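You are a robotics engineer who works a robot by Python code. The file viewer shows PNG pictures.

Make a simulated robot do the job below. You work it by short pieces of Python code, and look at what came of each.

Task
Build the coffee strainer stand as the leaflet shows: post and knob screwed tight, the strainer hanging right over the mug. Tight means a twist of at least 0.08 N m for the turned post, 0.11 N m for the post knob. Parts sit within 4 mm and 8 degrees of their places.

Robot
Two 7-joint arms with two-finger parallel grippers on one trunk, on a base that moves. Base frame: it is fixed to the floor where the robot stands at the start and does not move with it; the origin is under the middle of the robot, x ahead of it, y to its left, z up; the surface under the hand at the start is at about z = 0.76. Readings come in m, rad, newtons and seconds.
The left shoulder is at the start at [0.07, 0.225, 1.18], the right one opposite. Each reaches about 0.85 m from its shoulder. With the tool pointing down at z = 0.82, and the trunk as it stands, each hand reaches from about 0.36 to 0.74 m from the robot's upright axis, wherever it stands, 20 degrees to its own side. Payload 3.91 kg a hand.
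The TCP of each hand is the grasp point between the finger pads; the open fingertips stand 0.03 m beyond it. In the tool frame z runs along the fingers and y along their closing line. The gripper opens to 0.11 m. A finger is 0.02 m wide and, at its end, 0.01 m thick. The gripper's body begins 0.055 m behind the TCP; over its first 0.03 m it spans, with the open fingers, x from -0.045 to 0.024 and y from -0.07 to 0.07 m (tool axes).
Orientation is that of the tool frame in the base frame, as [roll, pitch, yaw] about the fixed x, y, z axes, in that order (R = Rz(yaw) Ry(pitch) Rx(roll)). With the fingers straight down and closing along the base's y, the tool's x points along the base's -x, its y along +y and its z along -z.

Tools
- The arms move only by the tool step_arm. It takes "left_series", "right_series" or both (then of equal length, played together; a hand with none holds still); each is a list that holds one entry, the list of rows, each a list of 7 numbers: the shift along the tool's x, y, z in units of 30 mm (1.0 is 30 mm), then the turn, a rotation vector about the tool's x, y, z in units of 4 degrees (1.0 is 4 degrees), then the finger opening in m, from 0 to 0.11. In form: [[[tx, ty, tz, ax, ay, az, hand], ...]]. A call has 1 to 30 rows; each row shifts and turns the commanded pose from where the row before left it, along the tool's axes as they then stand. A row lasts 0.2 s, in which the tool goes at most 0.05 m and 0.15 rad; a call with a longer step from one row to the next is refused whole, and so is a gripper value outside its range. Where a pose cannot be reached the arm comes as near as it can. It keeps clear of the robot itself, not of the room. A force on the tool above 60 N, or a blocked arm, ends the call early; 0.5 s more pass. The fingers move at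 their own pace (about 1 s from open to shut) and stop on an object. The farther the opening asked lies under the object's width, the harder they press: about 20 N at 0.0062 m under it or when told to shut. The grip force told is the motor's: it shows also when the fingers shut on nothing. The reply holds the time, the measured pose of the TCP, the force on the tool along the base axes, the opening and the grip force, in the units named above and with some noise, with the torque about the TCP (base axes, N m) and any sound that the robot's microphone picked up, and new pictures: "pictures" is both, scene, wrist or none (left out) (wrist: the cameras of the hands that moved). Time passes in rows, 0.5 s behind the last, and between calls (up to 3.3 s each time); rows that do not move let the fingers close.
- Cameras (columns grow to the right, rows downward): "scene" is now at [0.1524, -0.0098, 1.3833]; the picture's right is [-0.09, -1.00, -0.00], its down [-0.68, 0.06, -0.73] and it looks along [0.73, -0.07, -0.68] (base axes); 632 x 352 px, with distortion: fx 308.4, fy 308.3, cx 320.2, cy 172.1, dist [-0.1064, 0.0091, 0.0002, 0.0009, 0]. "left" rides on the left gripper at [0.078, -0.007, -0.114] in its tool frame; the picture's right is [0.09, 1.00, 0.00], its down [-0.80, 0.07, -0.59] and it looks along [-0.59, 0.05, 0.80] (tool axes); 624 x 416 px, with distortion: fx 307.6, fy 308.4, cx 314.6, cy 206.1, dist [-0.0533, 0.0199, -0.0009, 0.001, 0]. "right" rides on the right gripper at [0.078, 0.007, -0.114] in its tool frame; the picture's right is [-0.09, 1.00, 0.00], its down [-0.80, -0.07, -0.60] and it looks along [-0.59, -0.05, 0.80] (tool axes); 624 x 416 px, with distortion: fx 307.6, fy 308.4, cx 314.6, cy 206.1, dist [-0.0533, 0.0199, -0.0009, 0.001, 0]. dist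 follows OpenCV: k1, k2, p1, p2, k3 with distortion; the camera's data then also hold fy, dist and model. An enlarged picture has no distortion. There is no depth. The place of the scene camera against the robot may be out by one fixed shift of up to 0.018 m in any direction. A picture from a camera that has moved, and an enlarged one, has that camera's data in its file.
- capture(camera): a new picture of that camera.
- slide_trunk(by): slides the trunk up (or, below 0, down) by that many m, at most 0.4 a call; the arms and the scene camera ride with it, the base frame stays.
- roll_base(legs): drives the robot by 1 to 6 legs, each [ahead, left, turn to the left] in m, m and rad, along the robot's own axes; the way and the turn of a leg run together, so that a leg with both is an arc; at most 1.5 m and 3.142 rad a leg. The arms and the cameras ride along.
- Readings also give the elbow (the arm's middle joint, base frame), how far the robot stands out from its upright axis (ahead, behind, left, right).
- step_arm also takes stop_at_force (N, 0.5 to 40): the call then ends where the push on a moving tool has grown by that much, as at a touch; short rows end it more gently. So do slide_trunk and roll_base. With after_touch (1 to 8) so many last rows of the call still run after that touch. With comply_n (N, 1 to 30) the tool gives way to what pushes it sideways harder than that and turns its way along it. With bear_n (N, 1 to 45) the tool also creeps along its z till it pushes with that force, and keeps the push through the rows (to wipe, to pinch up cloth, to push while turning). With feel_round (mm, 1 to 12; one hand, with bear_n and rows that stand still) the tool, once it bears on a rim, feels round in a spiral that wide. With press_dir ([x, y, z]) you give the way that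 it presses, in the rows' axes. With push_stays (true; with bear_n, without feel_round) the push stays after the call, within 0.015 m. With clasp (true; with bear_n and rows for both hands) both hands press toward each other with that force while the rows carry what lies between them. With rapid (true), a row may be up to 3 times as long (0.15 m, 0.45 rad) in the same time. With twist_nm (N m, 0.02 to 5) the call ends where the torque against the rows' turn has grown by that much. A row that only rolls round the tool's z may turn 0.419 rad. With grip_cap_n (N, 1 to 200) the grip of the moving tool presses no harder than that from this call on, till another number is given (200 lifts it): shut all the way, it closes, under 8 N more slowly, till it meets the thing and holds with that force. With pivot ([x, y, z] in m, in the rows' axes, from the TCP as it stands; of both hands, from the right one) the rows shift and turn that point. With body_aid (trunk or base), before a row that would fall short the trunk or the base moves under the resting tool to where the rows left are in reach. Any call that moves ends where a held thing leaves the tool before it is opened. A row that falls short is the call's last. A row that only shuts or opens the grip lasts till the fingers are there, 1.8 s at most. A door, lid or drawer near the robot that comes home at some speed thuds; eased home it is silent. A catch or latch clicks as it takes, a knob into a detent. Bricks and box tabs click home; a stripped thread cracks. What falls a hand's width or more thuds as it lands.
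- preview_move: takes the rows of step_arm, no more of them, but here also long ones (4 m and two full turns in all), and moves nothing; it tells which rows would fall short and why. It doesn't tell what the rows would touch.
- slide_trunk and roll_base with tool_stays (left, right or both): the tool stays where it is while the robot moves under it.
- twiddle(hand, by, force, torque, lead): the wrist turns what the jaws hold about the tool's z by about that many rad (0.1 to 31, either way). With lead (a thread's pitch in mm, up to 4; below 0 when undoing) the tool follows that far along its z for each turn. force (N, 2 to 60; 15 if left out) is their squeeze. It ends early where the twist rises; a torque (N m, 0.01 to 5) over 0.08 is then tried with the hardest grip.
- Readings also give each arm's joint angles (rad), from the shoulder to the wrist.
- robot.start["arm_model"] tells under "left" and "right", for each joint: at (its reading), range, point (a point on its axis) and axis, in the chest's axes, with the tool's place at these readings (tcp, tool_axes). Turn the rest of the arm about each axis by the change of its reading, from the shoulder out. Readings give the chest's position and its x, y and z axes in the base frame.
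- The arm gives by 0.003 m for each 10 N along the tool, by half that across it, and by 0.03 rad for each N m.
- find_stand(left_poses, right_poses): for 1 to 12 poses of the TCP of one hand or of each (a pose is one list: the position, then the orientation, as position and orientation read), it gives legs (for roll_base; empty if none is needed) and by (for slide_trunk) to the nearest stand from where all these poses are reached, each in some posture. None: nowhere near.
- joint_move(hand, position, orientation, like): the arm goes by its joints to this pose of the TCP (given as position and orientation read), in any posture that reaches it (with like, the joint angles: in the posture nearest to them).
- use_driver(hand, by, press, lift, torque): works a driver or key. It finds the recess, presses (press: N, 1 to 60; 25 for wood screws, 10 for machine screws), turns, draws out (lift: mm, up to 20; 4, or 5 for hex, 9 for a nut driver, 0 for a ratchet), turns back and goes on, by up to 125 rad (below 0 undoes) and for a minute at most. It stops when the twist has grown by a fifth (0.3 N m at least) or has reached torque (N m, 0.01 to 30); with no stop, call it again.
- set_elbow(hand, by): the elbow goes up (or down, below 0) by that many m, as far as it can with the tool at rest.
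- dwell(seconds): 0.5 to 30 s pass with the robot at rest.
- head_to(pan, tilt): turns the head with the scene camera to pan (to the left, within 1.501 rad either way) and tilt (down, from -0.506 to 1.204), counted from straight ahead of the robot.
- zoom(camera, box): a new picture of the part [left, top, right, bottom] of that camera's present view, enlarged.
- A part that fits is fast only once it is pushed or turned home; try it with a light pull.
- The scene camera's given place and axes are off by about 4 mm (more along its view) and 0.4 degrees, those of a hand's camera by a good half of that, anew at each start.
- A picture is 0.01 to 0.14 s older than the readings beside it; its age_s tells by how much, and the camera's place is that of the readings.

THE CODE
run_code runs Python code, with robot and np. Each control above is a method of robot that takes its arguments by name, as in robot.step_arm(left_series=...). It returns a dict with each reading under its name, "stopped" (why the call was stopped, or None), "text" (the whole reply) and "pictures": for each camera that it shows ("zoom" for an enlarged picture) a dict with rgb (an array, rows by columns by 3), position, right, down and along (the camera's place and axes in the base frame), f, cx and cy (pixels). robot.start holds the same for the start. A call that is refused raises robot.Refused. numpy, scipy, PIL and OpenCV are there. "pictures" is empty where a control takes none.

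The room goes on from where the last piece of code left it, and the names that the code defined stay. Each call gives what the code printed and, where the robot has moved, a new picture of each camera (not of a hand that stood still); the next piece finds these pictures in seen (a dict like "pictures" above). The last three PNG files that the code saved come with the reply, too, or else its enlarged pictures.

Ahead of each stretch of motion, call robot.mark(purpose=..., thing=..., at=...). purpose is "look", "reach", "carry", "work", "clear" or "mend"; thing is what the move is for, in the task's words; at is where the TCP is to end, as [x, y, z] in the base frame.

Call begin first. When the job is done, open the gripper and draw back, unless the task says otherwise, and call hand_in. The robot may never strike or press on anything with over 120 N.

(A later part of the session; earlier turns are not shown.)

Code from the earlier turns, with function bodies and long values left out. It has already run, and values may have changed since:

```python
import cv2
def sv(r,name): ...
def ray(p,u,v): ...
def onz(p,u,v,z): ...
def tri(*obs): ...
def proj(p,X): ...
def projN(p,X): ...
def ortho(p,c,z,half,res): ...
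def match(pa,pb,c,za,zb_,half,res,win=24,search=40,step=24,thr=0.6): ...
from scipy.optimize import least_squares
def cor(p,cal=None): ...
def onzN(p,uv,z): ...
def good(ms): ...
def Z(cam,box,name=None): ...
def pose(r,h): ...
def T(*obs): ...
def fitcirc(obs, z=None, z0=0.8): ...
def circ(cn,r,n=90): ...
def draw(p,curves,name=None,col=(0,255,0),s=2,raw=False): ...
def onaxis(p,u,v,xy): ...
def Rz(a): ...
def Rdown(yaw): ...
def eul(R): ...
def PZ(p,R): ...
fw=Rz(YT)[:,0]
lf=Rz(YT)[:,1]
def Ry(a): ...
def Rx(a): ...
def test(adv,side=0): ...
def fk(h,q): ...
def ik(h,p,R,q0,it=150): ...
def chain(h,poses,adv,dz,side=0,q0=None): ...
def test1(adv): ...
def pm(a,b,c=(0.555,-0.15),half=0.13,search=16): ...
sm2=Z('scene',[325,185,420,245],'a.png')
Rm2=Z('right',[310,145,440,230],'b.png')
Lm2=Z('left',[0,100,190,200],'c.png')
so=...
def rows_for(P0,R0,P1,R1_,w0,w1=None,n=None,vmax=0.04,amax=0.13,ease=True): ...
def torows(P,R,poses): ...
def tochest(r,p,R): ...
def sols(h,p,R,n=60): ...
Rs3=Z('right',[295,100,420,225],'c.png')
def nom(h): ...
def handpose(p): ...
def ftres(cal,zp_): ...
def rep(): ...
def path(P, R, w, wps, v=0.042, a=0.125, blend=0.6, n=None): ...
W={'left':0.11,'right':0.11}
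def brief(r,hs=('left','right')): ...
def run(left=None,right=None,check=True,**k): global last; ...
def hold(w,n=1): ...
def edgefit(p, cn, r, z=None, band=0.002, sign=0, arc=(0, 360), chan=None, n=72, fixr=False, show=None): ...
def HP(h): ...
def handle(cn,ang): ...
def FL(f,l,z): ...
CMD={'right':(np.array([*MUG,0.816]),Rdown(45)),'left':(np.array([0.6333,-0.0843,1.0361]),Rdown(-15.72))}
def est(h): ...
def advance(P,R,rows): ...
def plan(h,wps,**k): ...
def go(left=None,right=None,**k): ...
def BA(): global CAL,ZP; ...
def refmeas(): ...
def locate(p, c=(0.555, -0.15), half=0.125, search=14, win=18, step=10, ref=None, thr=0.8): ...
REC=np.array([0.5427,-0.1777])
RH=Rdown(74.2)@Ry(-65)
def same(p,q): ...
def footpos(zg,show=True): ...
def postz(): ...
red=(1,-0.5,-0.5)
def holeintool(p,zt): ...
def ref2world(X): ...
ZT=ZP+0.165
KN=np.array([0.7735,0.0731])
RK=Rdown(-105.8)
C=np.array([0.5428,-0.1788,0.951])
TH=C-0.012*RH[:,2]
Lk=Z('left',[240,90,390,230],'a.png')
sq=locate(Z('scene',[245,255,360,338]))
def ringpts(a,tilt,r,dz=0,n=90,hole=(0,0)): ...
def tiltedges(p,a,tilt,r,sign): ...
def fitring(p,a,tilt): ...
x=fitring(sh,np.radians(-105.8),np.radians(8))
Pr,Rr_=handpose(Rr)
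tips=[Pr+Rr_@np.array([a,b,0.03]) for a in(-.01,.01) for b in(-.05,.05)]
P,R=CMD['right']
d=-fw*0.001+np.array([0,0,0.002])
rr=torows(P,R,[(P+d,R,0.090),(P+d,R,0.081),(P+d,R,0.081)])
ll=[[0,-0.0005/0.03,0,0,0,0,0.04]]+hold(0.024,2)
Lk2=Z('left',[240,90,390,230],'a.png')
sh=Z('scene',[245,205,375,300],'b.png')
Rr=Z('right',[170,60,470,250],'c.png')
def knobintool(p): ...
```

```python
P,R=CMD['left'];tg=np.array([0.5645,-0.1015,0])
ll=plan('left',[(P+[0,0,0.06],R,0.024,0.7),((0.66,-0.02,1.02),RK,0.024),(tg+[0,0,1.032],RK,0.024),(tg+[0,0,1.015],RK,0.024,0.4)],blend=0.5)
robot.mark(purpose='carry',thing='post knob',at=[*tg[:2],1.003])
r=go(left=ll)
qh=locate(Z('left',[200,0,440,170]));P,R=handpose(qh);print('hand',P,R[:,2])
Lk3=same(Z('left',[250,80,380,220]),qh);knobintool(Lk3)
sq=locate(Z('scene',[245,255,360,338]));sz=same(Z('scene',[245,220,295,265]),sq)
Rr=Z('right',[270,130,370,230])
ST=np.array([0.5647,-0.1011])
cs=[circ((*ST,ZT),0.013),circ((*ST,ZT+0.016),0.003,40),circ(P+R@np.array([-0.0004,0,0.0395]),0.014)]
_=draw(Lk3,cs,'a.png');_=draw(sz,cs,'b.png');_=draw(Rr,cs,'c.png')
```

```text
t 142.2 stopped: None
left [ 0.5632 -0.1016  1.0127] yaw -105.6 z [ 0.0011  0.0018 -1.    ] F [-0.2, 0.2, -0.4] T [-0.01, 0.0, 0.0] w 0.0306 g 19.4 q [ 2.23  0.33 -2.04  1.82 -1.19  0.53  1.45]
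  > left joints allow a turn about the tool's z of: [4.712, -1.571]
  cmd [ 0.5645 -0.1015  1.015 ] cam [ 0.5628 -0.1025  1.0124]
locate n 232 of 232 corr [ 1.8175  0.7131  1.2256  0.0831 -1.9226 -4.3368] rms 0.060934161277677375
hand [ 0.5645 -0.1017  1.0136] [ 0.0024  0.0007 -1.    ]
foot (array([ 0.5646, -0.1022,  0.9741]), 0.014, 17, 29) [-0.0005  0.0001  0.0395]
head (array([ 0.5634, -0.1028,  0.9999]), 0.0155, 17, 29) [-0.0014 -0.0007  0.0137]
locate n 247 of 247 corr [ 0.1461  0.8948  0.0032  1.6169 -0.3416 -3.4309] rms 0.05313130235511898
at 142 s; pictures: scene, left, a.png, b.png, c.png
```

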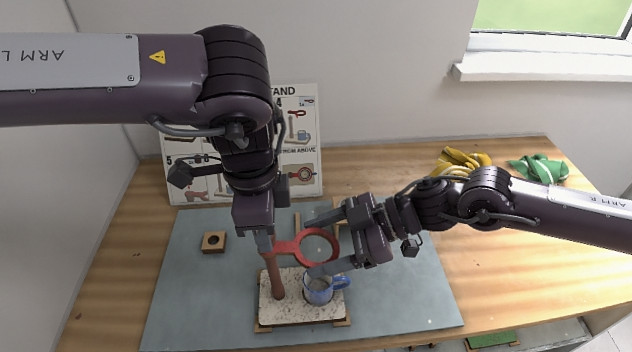

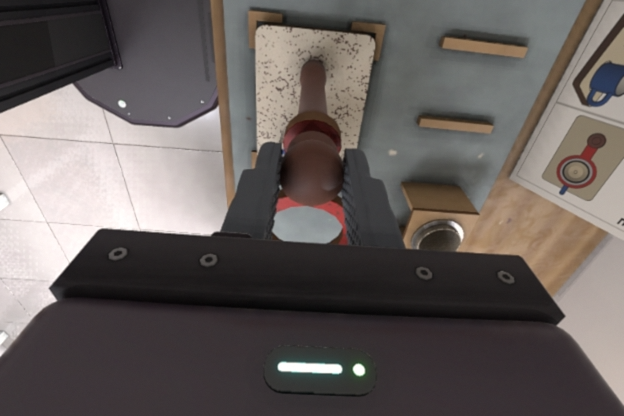

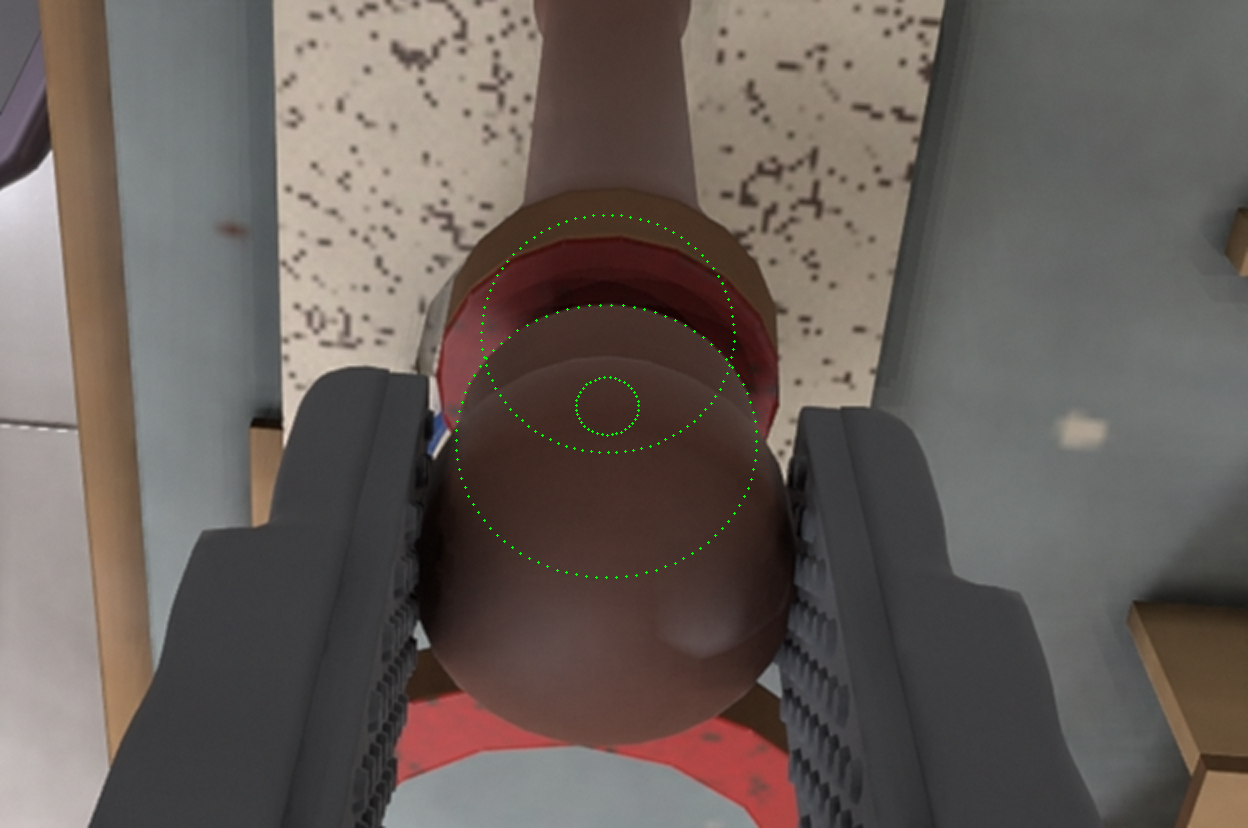

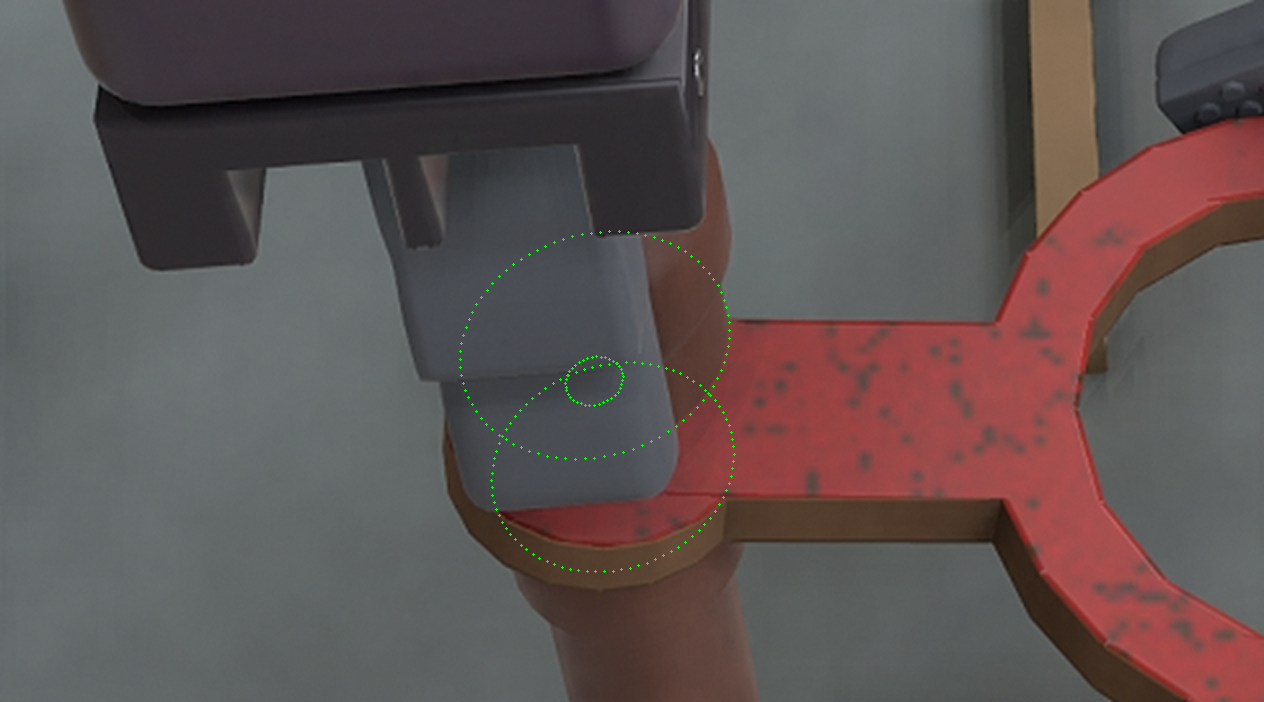

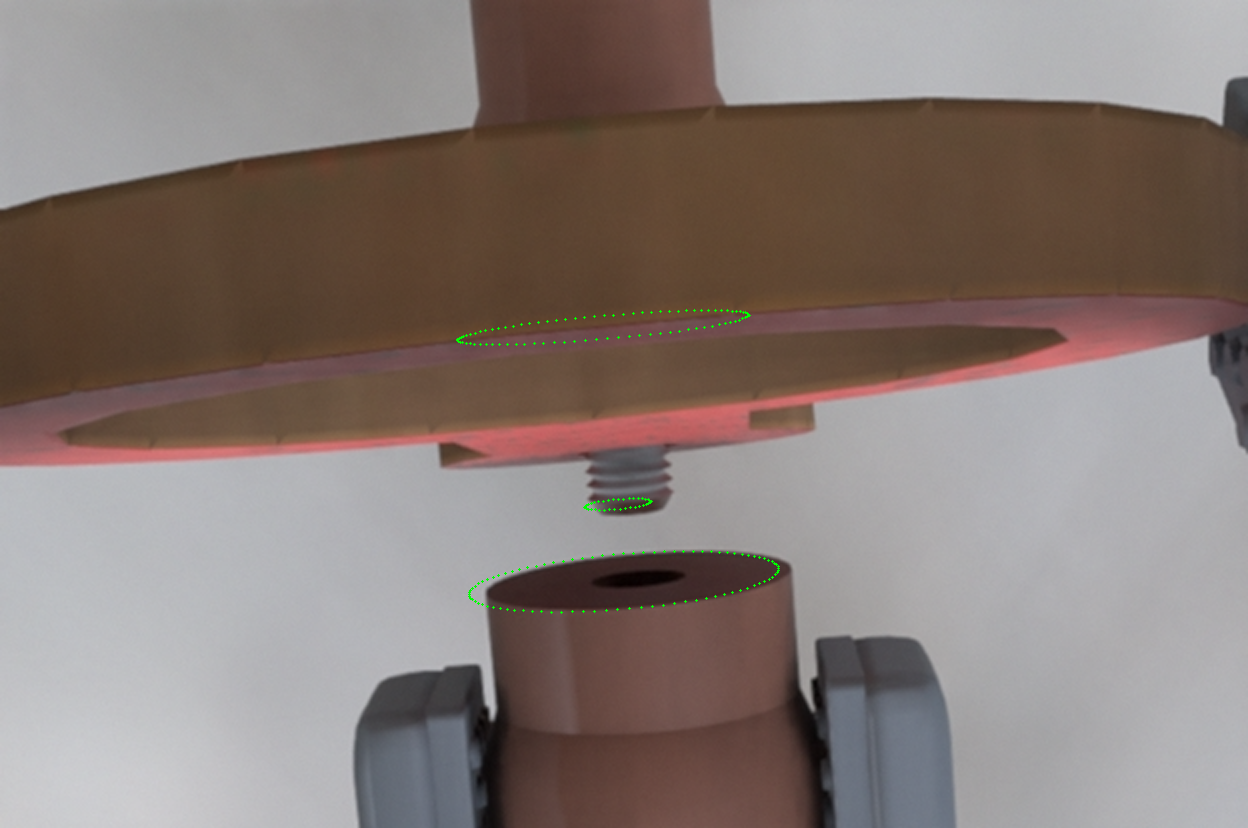

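```python
P,R=CMD['left'];d=np.array([0.0001,0.0009,0])
ps=[(P+d+[0,0,-z],R,0.024) for z in(0.003,0.0055,0.0075,0.0095,0.011,0.0125,0.014,0.0155,0.017)]
r=go(left=torows(P,R,ps),stop_at_force=4)
def knobview():
    qh=locate(Z('left',[200,0,440,170]));P,R=handpose(qh);print('hand',P,R[:,2],'foot',P+R@np.array([-0.0004,0,0.0395]))
    a=same(Z('left',[250,80,380,220],'a.png'),qh)
    sq=locate(Z('scene',[245,255,360,338]));b=same(Z('scene',[245,205,375,300],'b.png'),sq)
    c=Z('right',[220,110,420,240],'c.png');return a,b,c
kv=knobview()
```

```text
t 144.1 stopped: stopped in row 7 (left hand): the force on the tool changed by as much as was asked; the commanded pose now lies on the row's line, as far along as the tool got
left [ 0.5623 -0.0988  1.0051] yaw -105.6 z [ 0.0021  0.0015 -1.    ] F [-0.2, 0.5, 1.4] T [0.0, 0.04, 0.0] w 0.0306 g 19.5 q [ 2.21  0.33 -2.05  1.83 -1.18  0.51  1.45]
  > left joints allow a turn about the tool's z of: [4.712, -1.571]
  > stopped in row 7 (left hand): the force on the tool changed by as much as was asked; the commanded pose now lies on the row's line, as far along as the tool got
  cmd [ 0.5634 -0.0998  1.0048] cam [ 0.5645 -0.1008  1.0045]
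locate n 232 of 232 corr [ 0.805  -0.2574 -0.0274 -0.4267 -1.4361 -8.861 ] rms 0.060287451486105245
hand [ 0.5648 -0.101   1.0045] [ 0.0034  0.0013 -1.    ] foot [ 0.5648 -0.1014  0.965 ]
locate n 246 of 247 corr [ 0.2727  1.1694  0.0473  2.0752 -0.606  -6.0924] rms 0.05427857001320135
at 144 s; pictures: scene, left, a.png, b.png, c.png
```

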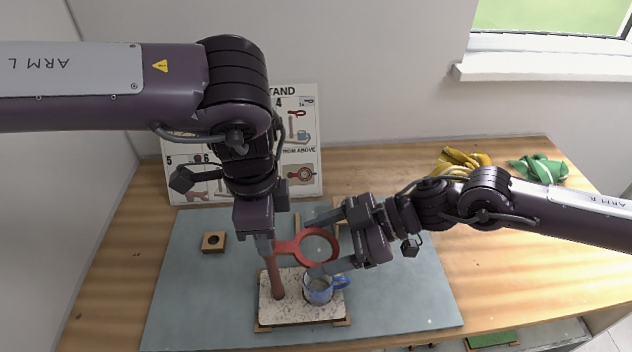

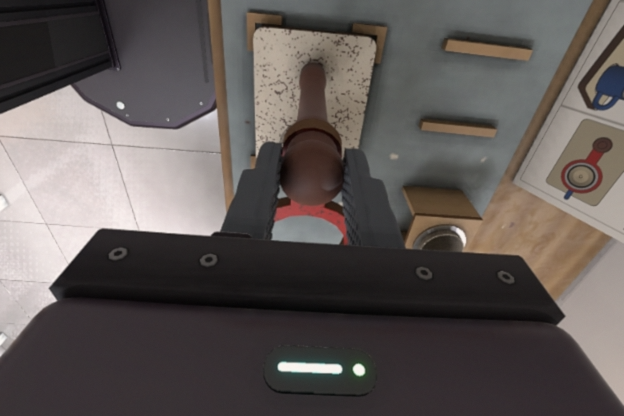

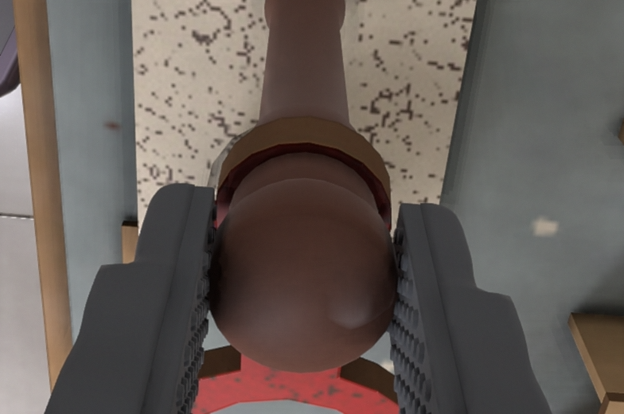

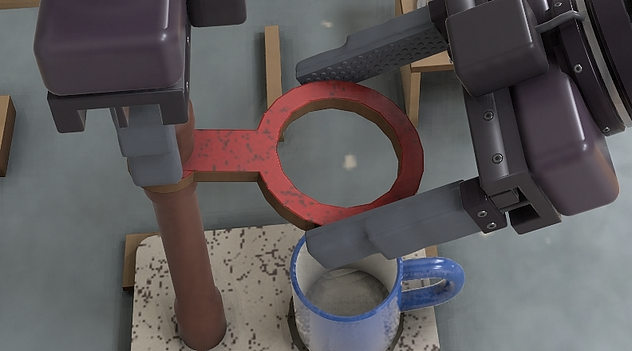

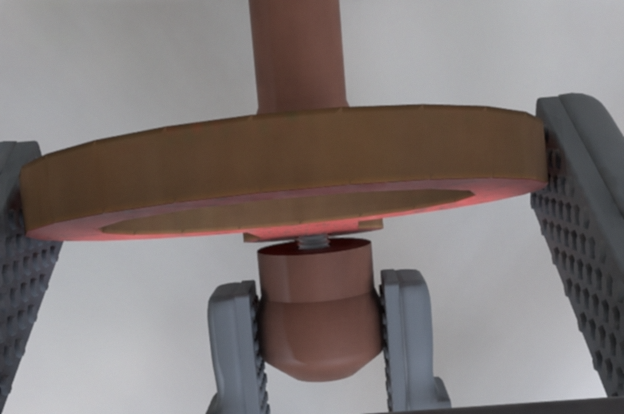

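```python
robot.mark(purpose='work',thing='post knob',at=[0.5647,-0.101,0.999])
r=robot.twiddle(hand='left',by=12.6,force=15,torque=0.18,lead=1.25);last=r;brief(r)
def knobview():
    a=Z('left',[230,60,400,230],'a.png')
    sq=locate(Z('scene',[245,255,360,338]));b=same(Z('scene',[245,205,375,300],'b.png'),sq)
    c=Z('right',[220,110,420,240],'c.png');return a,b,c
kv=knobview()
```

```text
t 183.4 stopped: None
left [ 0.5621 -0.1012  1.0011] yaw 72.1 z [ 0.0123  0.0002 -0.9999] F [1.7, 0.6, 0.4] T [0.01, 0.0, 0.01] w 0.0474 g 0.1 q [ 2.09  0.37 -1.91  1.81 -1.32  0.42 -1.77]
right [ 0.539  -0.1894  0.9564] yaw 74.1 z [ 0.2476  0.8712 -0.4239] F [-0.7, -0.6, 0.4] T [0.0, 0.01, 0.01] w 0.0812 g 0.0 q [ 1.44  1.03 -1.76  1.95 -0.37  0.5   1.08]
  > fingers rolled: 12.601
  > strokes: 5
locate n 246 of 246 corr [ 0.164   0.2265  0.0211  0.6029 -0.3035 -2.2555] rms 0.04638756610170471
at 183 s; pictures: scene, left, a.png, b.png, c.png
```

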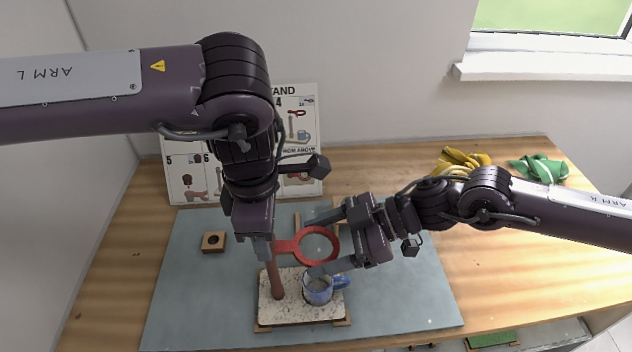

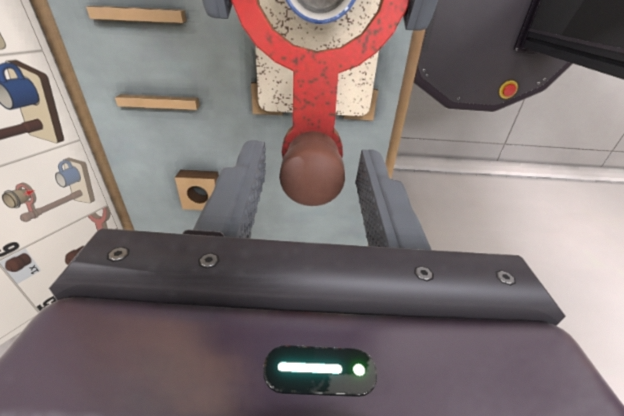

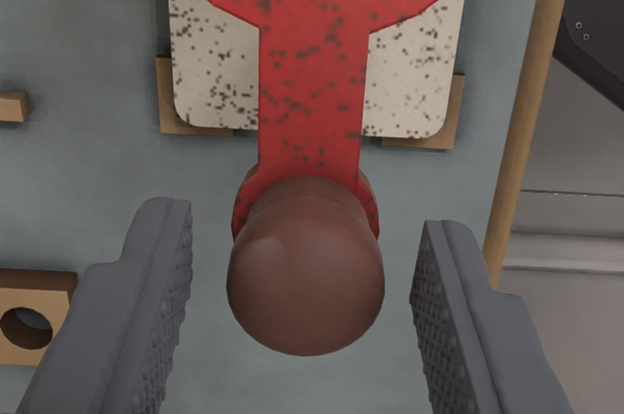

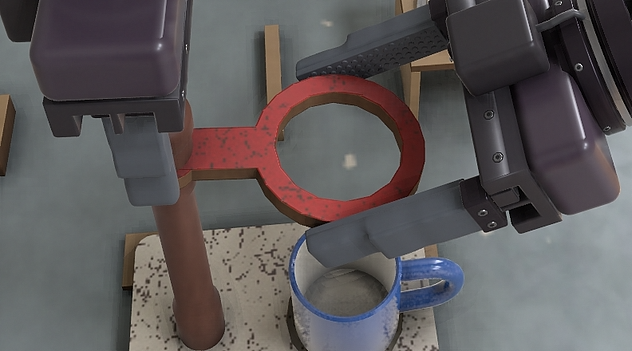

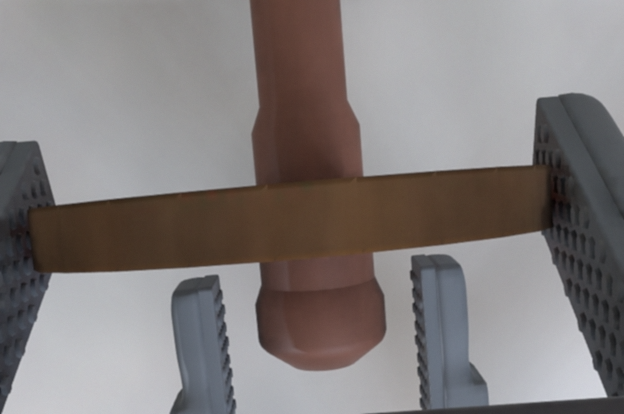

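```python
sh=kv[1];Lw=Z('left',[195,0,445,165],'a.png');qh=locate(Lw);P,R=handpose(qh);print(P,R[:,2])
def ringfit(pics,z0=0.956,c0=None):
    # free tilted circle (centre xyz + tilt along the arm) through inner and outer top edges
    u=-lf;v=fw
    def model(x):
        u2=u*np.cos(x[3])-np.array([0,0,np.sin(x[3])]);return x[:3],u2,np.cross(u2,v)
    x=np.array([0.5428,-0.178,z0,0.05])
    for band in(0.004,0.002,0.0015):
        obs=[];c,u2,nn=model(x);ss=np.linspace(-band,band,41)
        for p in pics:
            q=cor(p);I=cv2.GaussianBlur(p['rgb'].astype(np.float32),(0,0),1)@np.array(red,np.float32)
            for r_,sg in((0.029,1),(0.0397,-1)):
                for t in np.linspace(0,2*np.pi,80,endpoint=False):
                    uv=projN(q,c+(r_+ss)[:,None]*(np.cos(t)*u2+np.sin(t)*v)).astype(np.float32)
                    if uv.min()<1 or uv[:,0].max()>I.shape[1]-2 or uv[:,1].max()>I.shape[0]-2: continue
                    g=np.gradient(cv2.remap(I,uv[None,:,0],uv[None,:,1],1)[0],ss)*sg
                    if 0<g.argmax()<40 and g.max()>20000: obs.append((*ray(q,*uv[g.argmax()]),r_))
        O=np.array([o[0] for o in obs]);D=np.array([o[1] for o in obs]);RR=np.array([o[2] for o in obs])
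        def res(x):
            c,u2,nn=model(x);X=O+D*(((c-O)@nn)/(D@nn))[:,None];return np.linalg.norm(X-c,axis=1)-RR
        s=least_squares(res,x,loss='cauchy',f_scale=0.0003,x_scale=[.001,.001,.001,.02]);x=s.x
    print('ring',x[:3],'tilt deg',np.degrees(x[3]),len(O),np.median(np.abs(s.fun)),'f,l',x[:3]@fw,x[:3]@lf);return x
x=ringfit([sh,qh]);print('mug f,l',np.array([0.5428,-0.1791,0])@fw,np.array([0.5428,-0.1791,0])@lf,'recess',np.r_[REC,0]@fw,np.r_[REC,0]@lf)
```

```text
locate n 62 of 62 corr [ 0.5166 -0.6133  0.8417 -0.1341  0.4155 -2.7444] rms 0.07164742611048294
[ 0.5644 -0.1013  1.0018] [ 0.0144  0.003  -0.9999]
ring [ 0.5434 -0.178   0.9543] tilt deg 5.3562174558841384 179 0.00018837483137708333 f,l 0.57129956294624 -0.024289931681803302
mug f,l 0.5710136198345698 -0.025536169709283567 recess 0.570538510035561 -0.024215461308884082
at 183 s; pictures: a.png
```

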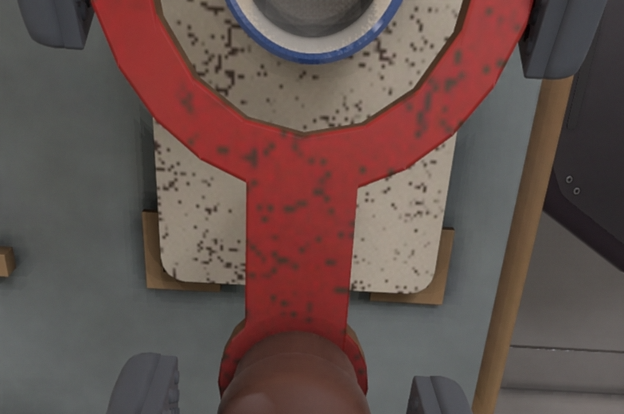

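```python
r=robot.twiddle(hand='left',by=19,force=15,torque=0.18,lead=1.25);last=r;brief(r)
kv=knobview();x=ringfit([kv[1]],z0=0.959)
```

```text
t 238.6 stopped: the twist at the wrist rose to the torque asked for
left [ 0.562  -0.0988  0.9986] yaw 112.0 z [ 0.0148  0.0049 -0.9999] F [-0.4, 0.1, -0.6] T [-0.01, -0.01, 0.0] w 0.0474 g 0.1 q [ 1.98  0.4  -1.78  1.79 -1.44  0.34 -1.1 ]
right [ 0.5391 -0.1894  0.9564] yaw 74.1 z [ 0.2476  0.8712 -0.4239] F [-0.6, 0.0, -0.1] T [0.01, 0.01, 0.01] w 0.0812 g 0.4 q [ 1.44  1.03 -1.76  1.95 -0.37  0.5   1.08]
  > fingers rolled: 12.497
  > strokes: 6
  > stopped: the twist at the wrist rose to the torque asked for
locate n 246 of 246 corr [  0.0231   1.2902   0.1279   2.2635  -0.3965 -10.0922] rms 0.05784225088644105
ring [ 0.5435 -0.1779  0.9609] tilt deg 0.16621534073015864 149 0.00014724668376341413 f,l 0.5713980783595056 -0.02418442736071646
at 239 s; pictures: scene, left, a.png, b.png, c.png
```

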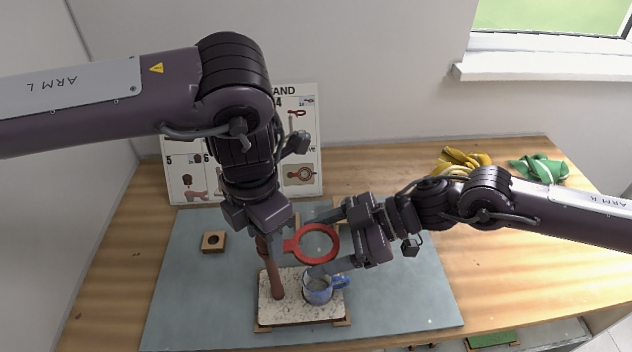

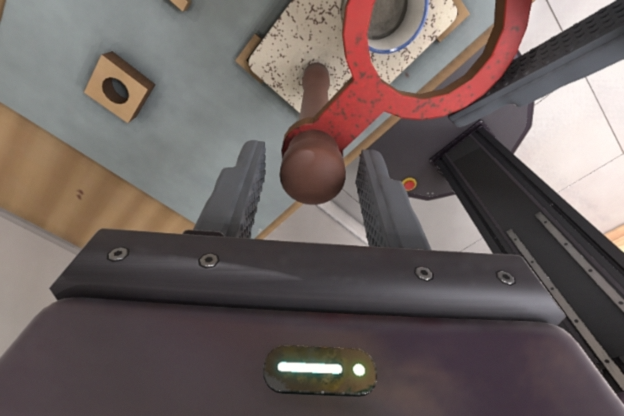

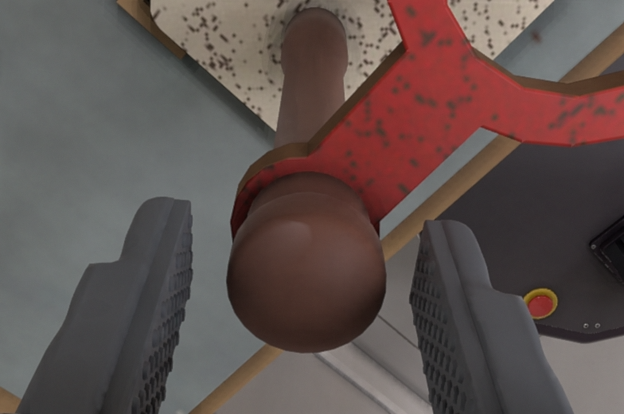

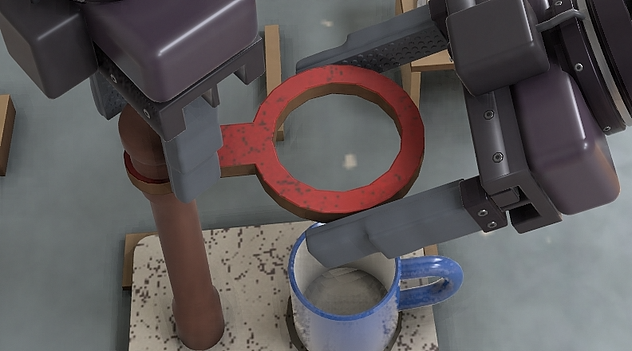

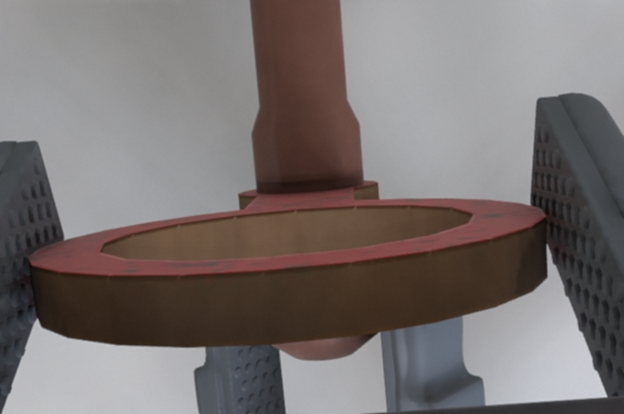

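```python
o3=(Rs3,[(229,275),(320,197),(405,255),(310,344),(260,213),(380,212),(375,320),(250,322)])
st=fitcirc(so+[o3],z0=0.845);print('rim',st,[fitcirc([m],z=st[0][2]) for m in so+[o3]])
sf=fitcirc([(sm2,[(112,125),(275,135),(200,189),(140,170),(255,173)]),(Rm2,[(405,250),(440,187),(490,152),(430,300)]),(Lm2,[(317,225),(370,176),(440,192),(490,238)]),(Rs3,[(211,255),(320,165),(418,245),(250,187),(385,183)])],z0=0.835);print('flange',sf)
print('stand top',T((sm2,315,204),(Rm2,379,124),(Lm2,259,137),(Rs3,370,78)))
SC=st[0][:2];print('tip',onaxis(sm2,192,231,SC))
cs=[circ(st[0],st[1]),circ(sf[0],sf[1]),circ((*SC,sf[0][2]),st[1])]
_=draw(sm2,cs,'a.png');_=draw(Rs3,cs,'b.png')
```

```text
rim (array([ 0.6845, -0.3173,  0.8461]), 0.0269, 0.00051) [(array([ 0.6846, -0.3168,  0.8461]), 0.0269, 0.00025), (array([ 0.6845, -0.3178,  0.8461]), 0.0265, 0.00038), (array([ 0.6849, -0.3176,  0.8461]), 0.0268, 0.00024), (array([ 0.6844, -0.3172,  0.8461]), 0.0272, 0.00044)]
flange (array([ 0.684 , -0.3173,  0.8378]), 0.0324, 0.0005)
stand top (array([ 0.6327, -0.3459,  0.8344]), array([0.0003, 0.0008, 0.0007, 0.0005]))
tip [ 0.6826 -0.3207  0.7683]
at 239 s; pictures: a.png, b.png
```

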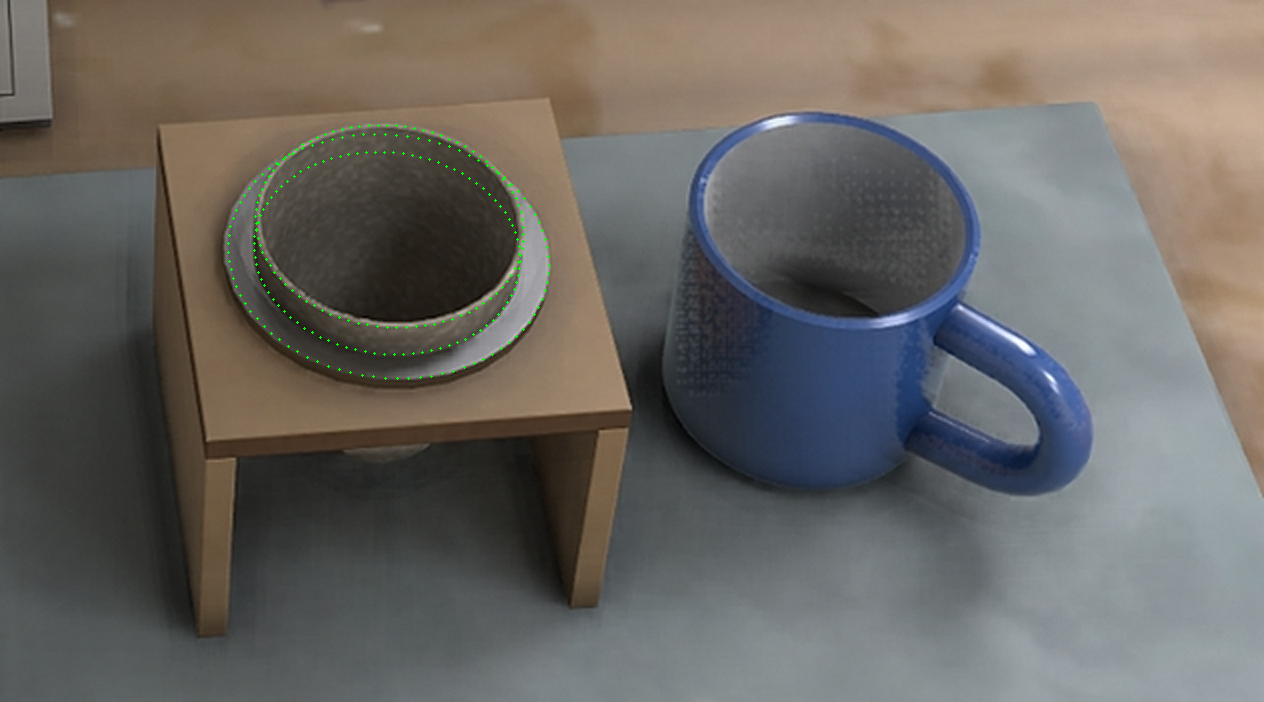

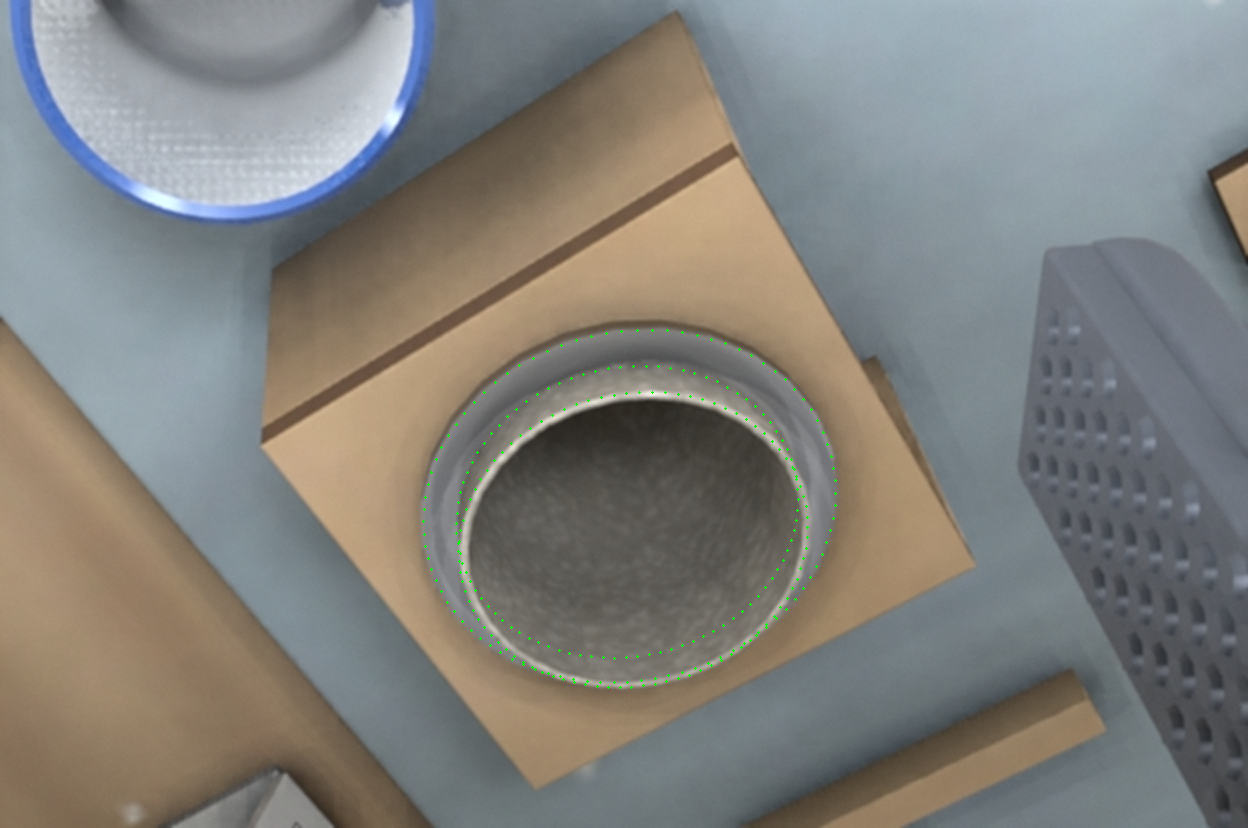

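```python
CMD['left']=est('left');W['left']=0.0474;P,R=CMD['left']
ll=plan('left',[(P+[0,0,0.04],R,0.06,0.6),(FL(0.55,0.27,1.06),Rdown(112),0.08)])
SC=np.array([0.6845,-0.3173]);RS=Rdown(74.2);P,R=CMD['right']
rr=[[0,0,0,0,0,0,0.09],[0,0,0,0,0,0,0.10]];W['right']=0.10
rr+=plan('right',[(P-lf*0.045+[0,0,0.025],R,0.10,0.6),(FL(0.64,-0.13,1.0),RS@Ry(-35),0.09),((*SC,0.935),RS,0.078),((*SC,0.873),RS,0.076,0.5)],blend=0.5)
print(len(ll),len(rr))
robot.mark(purpose='reach',thing='strainer',at=[*SC,0.869])
r=go(left=ll,right=rr)
Rs=Z('right',[215,85,415,245],'a.png');P,R=handpose(Rs)
for z in(0.836,0.838,0.840):
    e=edgefit(Rs,(*SC,z),0.0325,band=0.003,arc=(150,360),chan=(1,0,-1),sign=1);print('flange',e[:4],R.T@(e[0]-P))
sv_=Z('scene',[245,205,375,300],'b.png')
```

```text
9 18
t 243.9 stopped: None
left [0.6026 0.1115 1.059 ] yaw 112.1 z [ 0.0034 -0.004  -1.    ] F [-1.0, 0.4, 0.7] T [-0.04, 0.03, -0.01] w 0.0796 g 0.0 q [ 2.54  0.9  -2.3   1.99 -1.43  0.54 -1.56]
right [ 0.6824 -0.3165  0.8719] yaw 74.2 z [-0.0037  0.     -1.    ] F [0.7, -0.1, -0.6] T [0.01, 0.0, 0.0] w 0.0761 g 0.1 q [ 1.73  0.13 -2.17  0.91 -1.19  0.48  0.83]
  > left joints allow a turn about the tool's z of: [1.396, -4.538]
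  > right joints allow a turn about the tool's z of: [2.443, -4.014]
  cmd [0.6025 0.1111 1.06  ] cam [0.6043 0.1119 1.0585]
  cmd [ 0.6845 -0.3173  0.873 ] cam [ 0.6837 -0.3168  0.8718]
flange (array([ 0.6849, -0.3147,  0.836 ]), 0.03312, 72, 72) [-0.0023 -0.0008  0.0358]
flange (array([ 0.6845, -0.3157,  0.838 ]), 0.03269, 72, 72) [-0.0012 -0.0006  0.0338]
flange (array([ 0.6841, -0.3167,  0.84  ]), 0.03224, 72, 72) [-0.0002 -0.0005  0.0318]
at 244 s; pictures: scene, right, left, a.png, b.png
```

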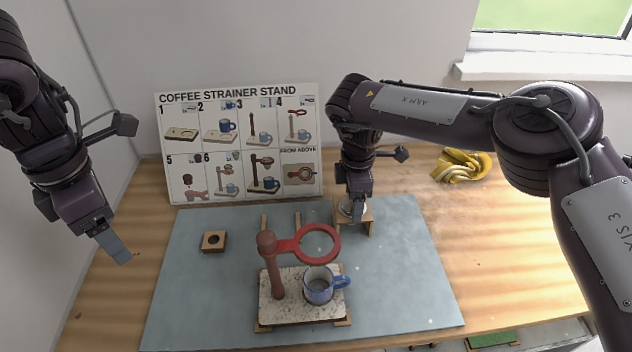

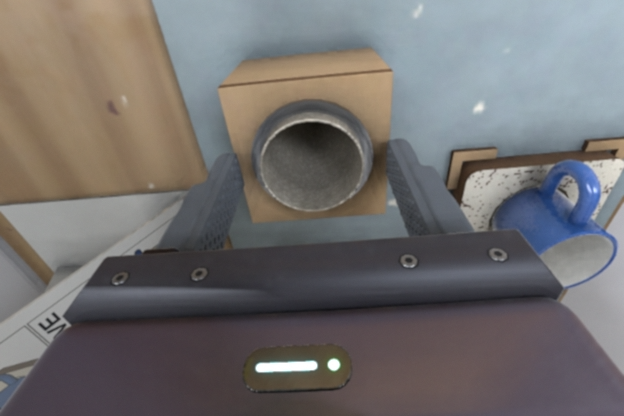

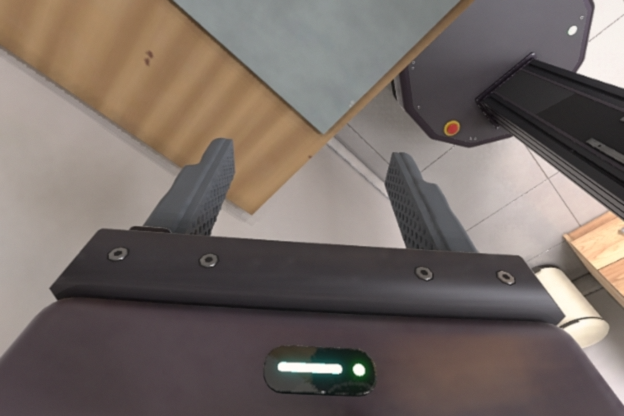

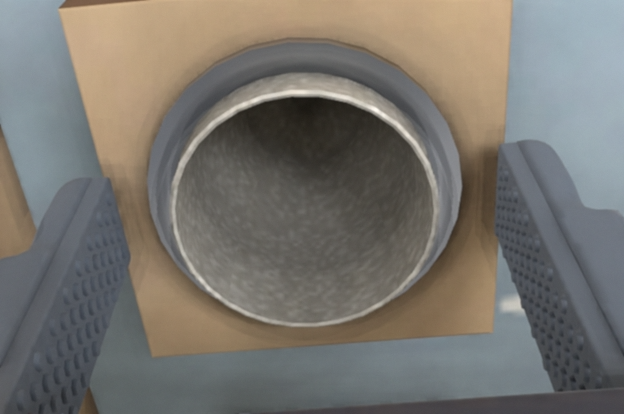

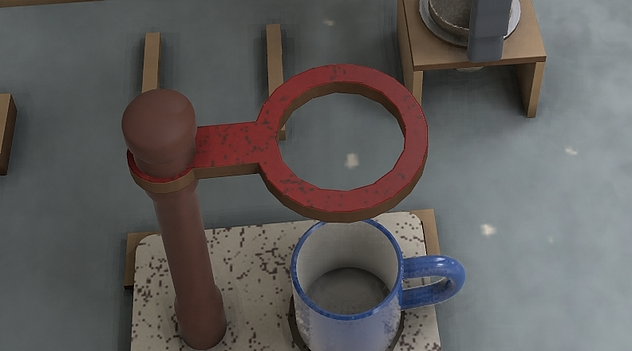

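```python
sraw=Z('scene',[245,255,360,338]);sq=locate(sraw);x=ringfit([same(sv_,sq)],z0=0.96);RING=x[:3].copy()
uv=projN(cor(sq),RING[None])[0];RINGW=onz(cor(sraw),*uv,RING[2]);print('ring world',RINGW)
rr=[[-0.001/0.03,-0.0003/0.03,0.002/0.03,0,0,0,0.068]]+hold(0.046,2)
r=go(right=rr,check=False,grip_cap_n=12)
Rs2=Z('right',[215,85,415,245],'a.png');P,R=handpose(Rs2)
def strintool(p):
    P,R=handpose(p)
    for zt in(0.0215,0.0235,0.0255):
        e=edgefit(p,P+R@np.array([0,0,zt]),0.0258,band=0.002,arc=(0,360),chan=(1,1,1),sign=1);print('rim inner',e[:4],R.T@(e[0]-P))
strintool(Rs2)
```

```text
locate n 250 of 250 corr [  0.0691   1.271    0.0365   2.2209  -0.4051 -10.1612] rms 0.05930874823866428
ring [ 0.5439 -0.178   0.9604] tilt deg 0.023311917111946703 143 0.0001396665142014905 f,l 0.5717522872154229 -0.02416622198128488
ring world [ 0.5447 -0.1773  0.9604]
t 245.5 stopped: None
right [ 0.6828 -0.3171  0.8688] yaw 74.2 z [-0.0024 -0.0025 -1.    ] F [0.0, -0.6, 1.9] T [-0.02, 0.03, -0.01] w 0.0526 g 10.7 q [ 1.73  0.12 -2.17  0.9  -1.18  0.47  0.83]
  > right joints allow a turn about the tool's z of: [2.443, -4.014]
  cmd [ 0.6851 -0.3164  0.871 ] cam [ 0.6839 -0.3161  0.8707]
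rim inner (array([ 0.6837, -0.3172,  0.8492]), 0.02548, 58, 64) [ 0.0011 -0.0001  0.0215]
rim inner (array([ 0.6841, -0.3161,  0.8472]), 0.02584, 61, 72) [-0.0001 -0.0003  0.0235]
rim inner (array([ 0.6845, -0.315 ,  0.8452]), 0.02622, 60, 63) [-0.0012 -0.0004  0.0255]
at 246 s; pictures: scene, right, a.png
```

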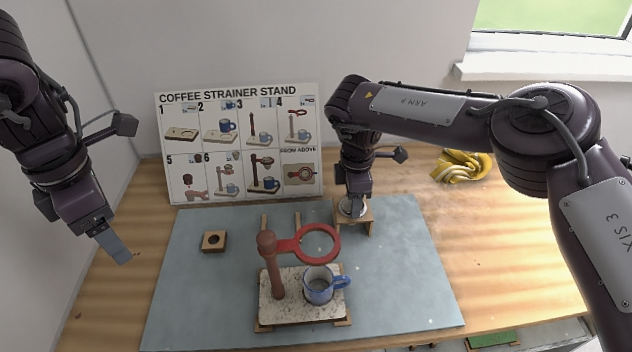

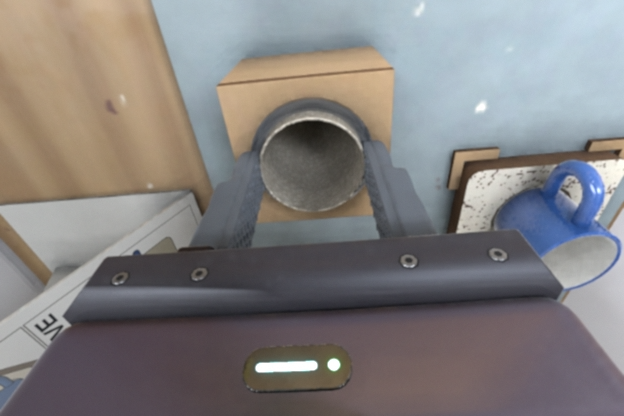

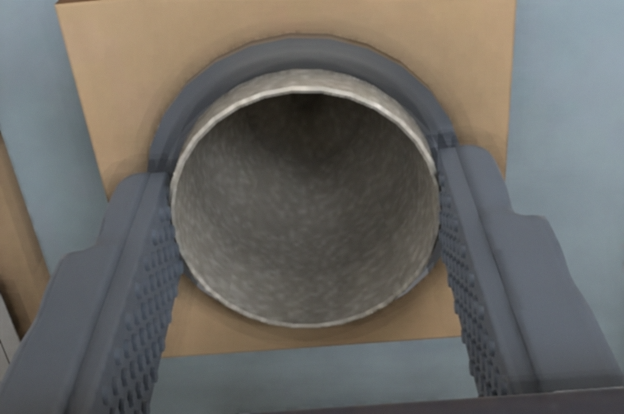

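```python
P,R=CMD['right'];tg=np.array([RINGW[0]-0.0005,RINGW[1]-0.0005,0])
rr=plan('right',[(P+[0,0,0.09],R,0.046,0.65),(FL(0.68,-0.085,1.06),RS,0.046),(tg+[0,0,1.078],RS,0.046),(tg+[0,0,1.028],RS,0.046,0.45)],v=0.038,blend=0.5)
print(len(rr))
robot.mark(purpose='carry',thing='strainer',at=[*tg[:2],0.995])
r=go(right=rr)
if r is not None:
    Rs3_=Z('right',[195,20,435,245],'a.png');sv2=Z('scene',[245,195,375,300],'b.png');strintool(Z('right',[215,85,415,245]))
```

```text
15
t 248.9 stopped: None
right [ 0.5442 -0.1781  1.0258] yaw 74.2 z [-0.0018 -0.0005 -1.    ] F [0.0, -0.2, 1.0] T [0.01, 0.01, 0.0] w 0.0526 g 11.4 q [ 2.26  0.22 -2.04  1.75 -1.16  0.61  1.49]
  > right joints allow a turn about the tool's z of: [1.571, -4.887]
  cmd [ 0.5442 -0.1778  1.028 ] cam [ 0.5451 -0.1775  1.0268]
rim inner (array([ 0.5451, -0.1785,  1.0053]), 0.02559, 51, 68) [ 0.0011 -0.0002  0.0215]
rim inner (array([ 0.5455, -0.1775,  1.0033]), 0.02598, 55, 71) [-0.     -0.0004  0.0235]
rim inner (array([ 0.5459, -0.1765,  1.0013]), 0.02633, 52, 62) [-0.0012 -0.0005  0.0255]
at 249 s; pictures: scene, right, a.png, b.png
```

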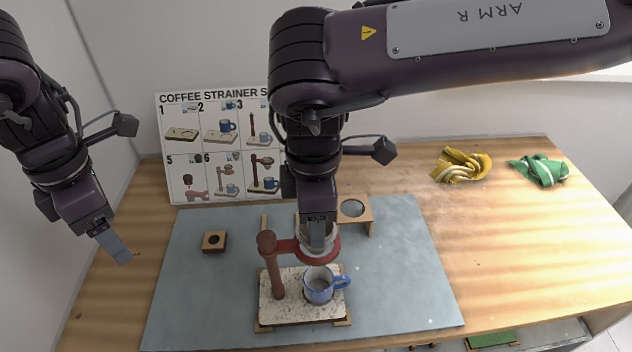

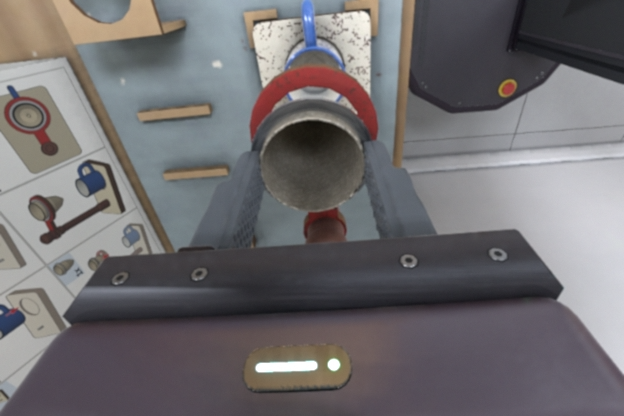

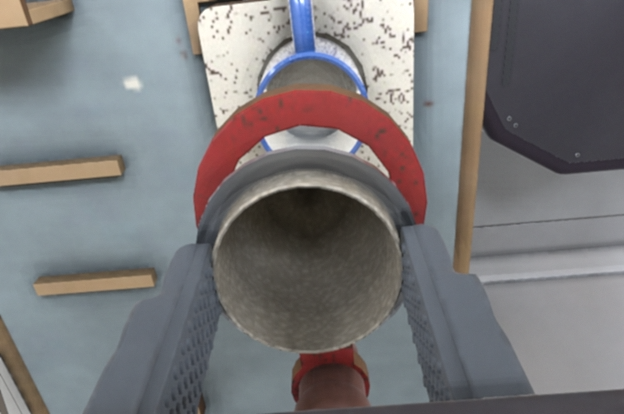

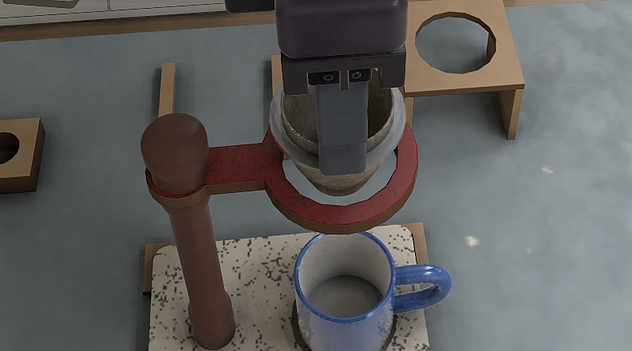

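```python
P,R=handpose(Rs3_)
for z in(0.958,0.9604,0.963):
    e=edgefit(Rs3_,(*RINGW[:2],z),0.0397,band=0.003,arc=(165,345),chan=red,sign=-1);print('ring',e[:4],e[0]-P-R[:,2]*0.033)
sq=locate(Z('scene',[245,255,360,338]));s2=same(sv2,sq)
for z in(0.9925,0.995,0.9975):
    e=edgefit(s2,(*RING[:2],z),0.0326,band=0.003,arc=(60,270),chan=(-1,1,1),sign=-1,show='a.png' if z==0.995 else None);print('flange',e[:4],e[0]-RING)
```

```text
ring (array([ 0.545 , -0.1765,  0.958 ]), 0.04001, 68, 71) [-0.0001  0.0009 -0.0358]
ring (array([ 0.5447, -0.1775,  0.9604]), 0.03948, 68, 71) [-0.0004 -0.0001 -0.0334]
ring (array([ 0.5442, -0.1785,  0.963 ]), 0.03895, 69, 72) [-0.0009 -0.0011 -0.0308]
locate n 245 of 245 corr [  0.098    1.3031   0.0824   2.2025  -0.4408 -10.1903] rms 0.060673784042084275
flange (array([ 0.5441, -0.1778,  0.9925]), 0.03287, 40, 57) [0.0002 0.0001 0.0321]
flange (array([ 0.5424, -0.1772,  0.995 ]), 0.03269, 39, 55) [-0.0015  0.0008  0.0346]
flange (array([ 0.5423, -0.1772,  0.9975]), 0.03266, 38, 44) [-0.0015  0.0008  0.0371]
at 249 s; pictures: a.png
```

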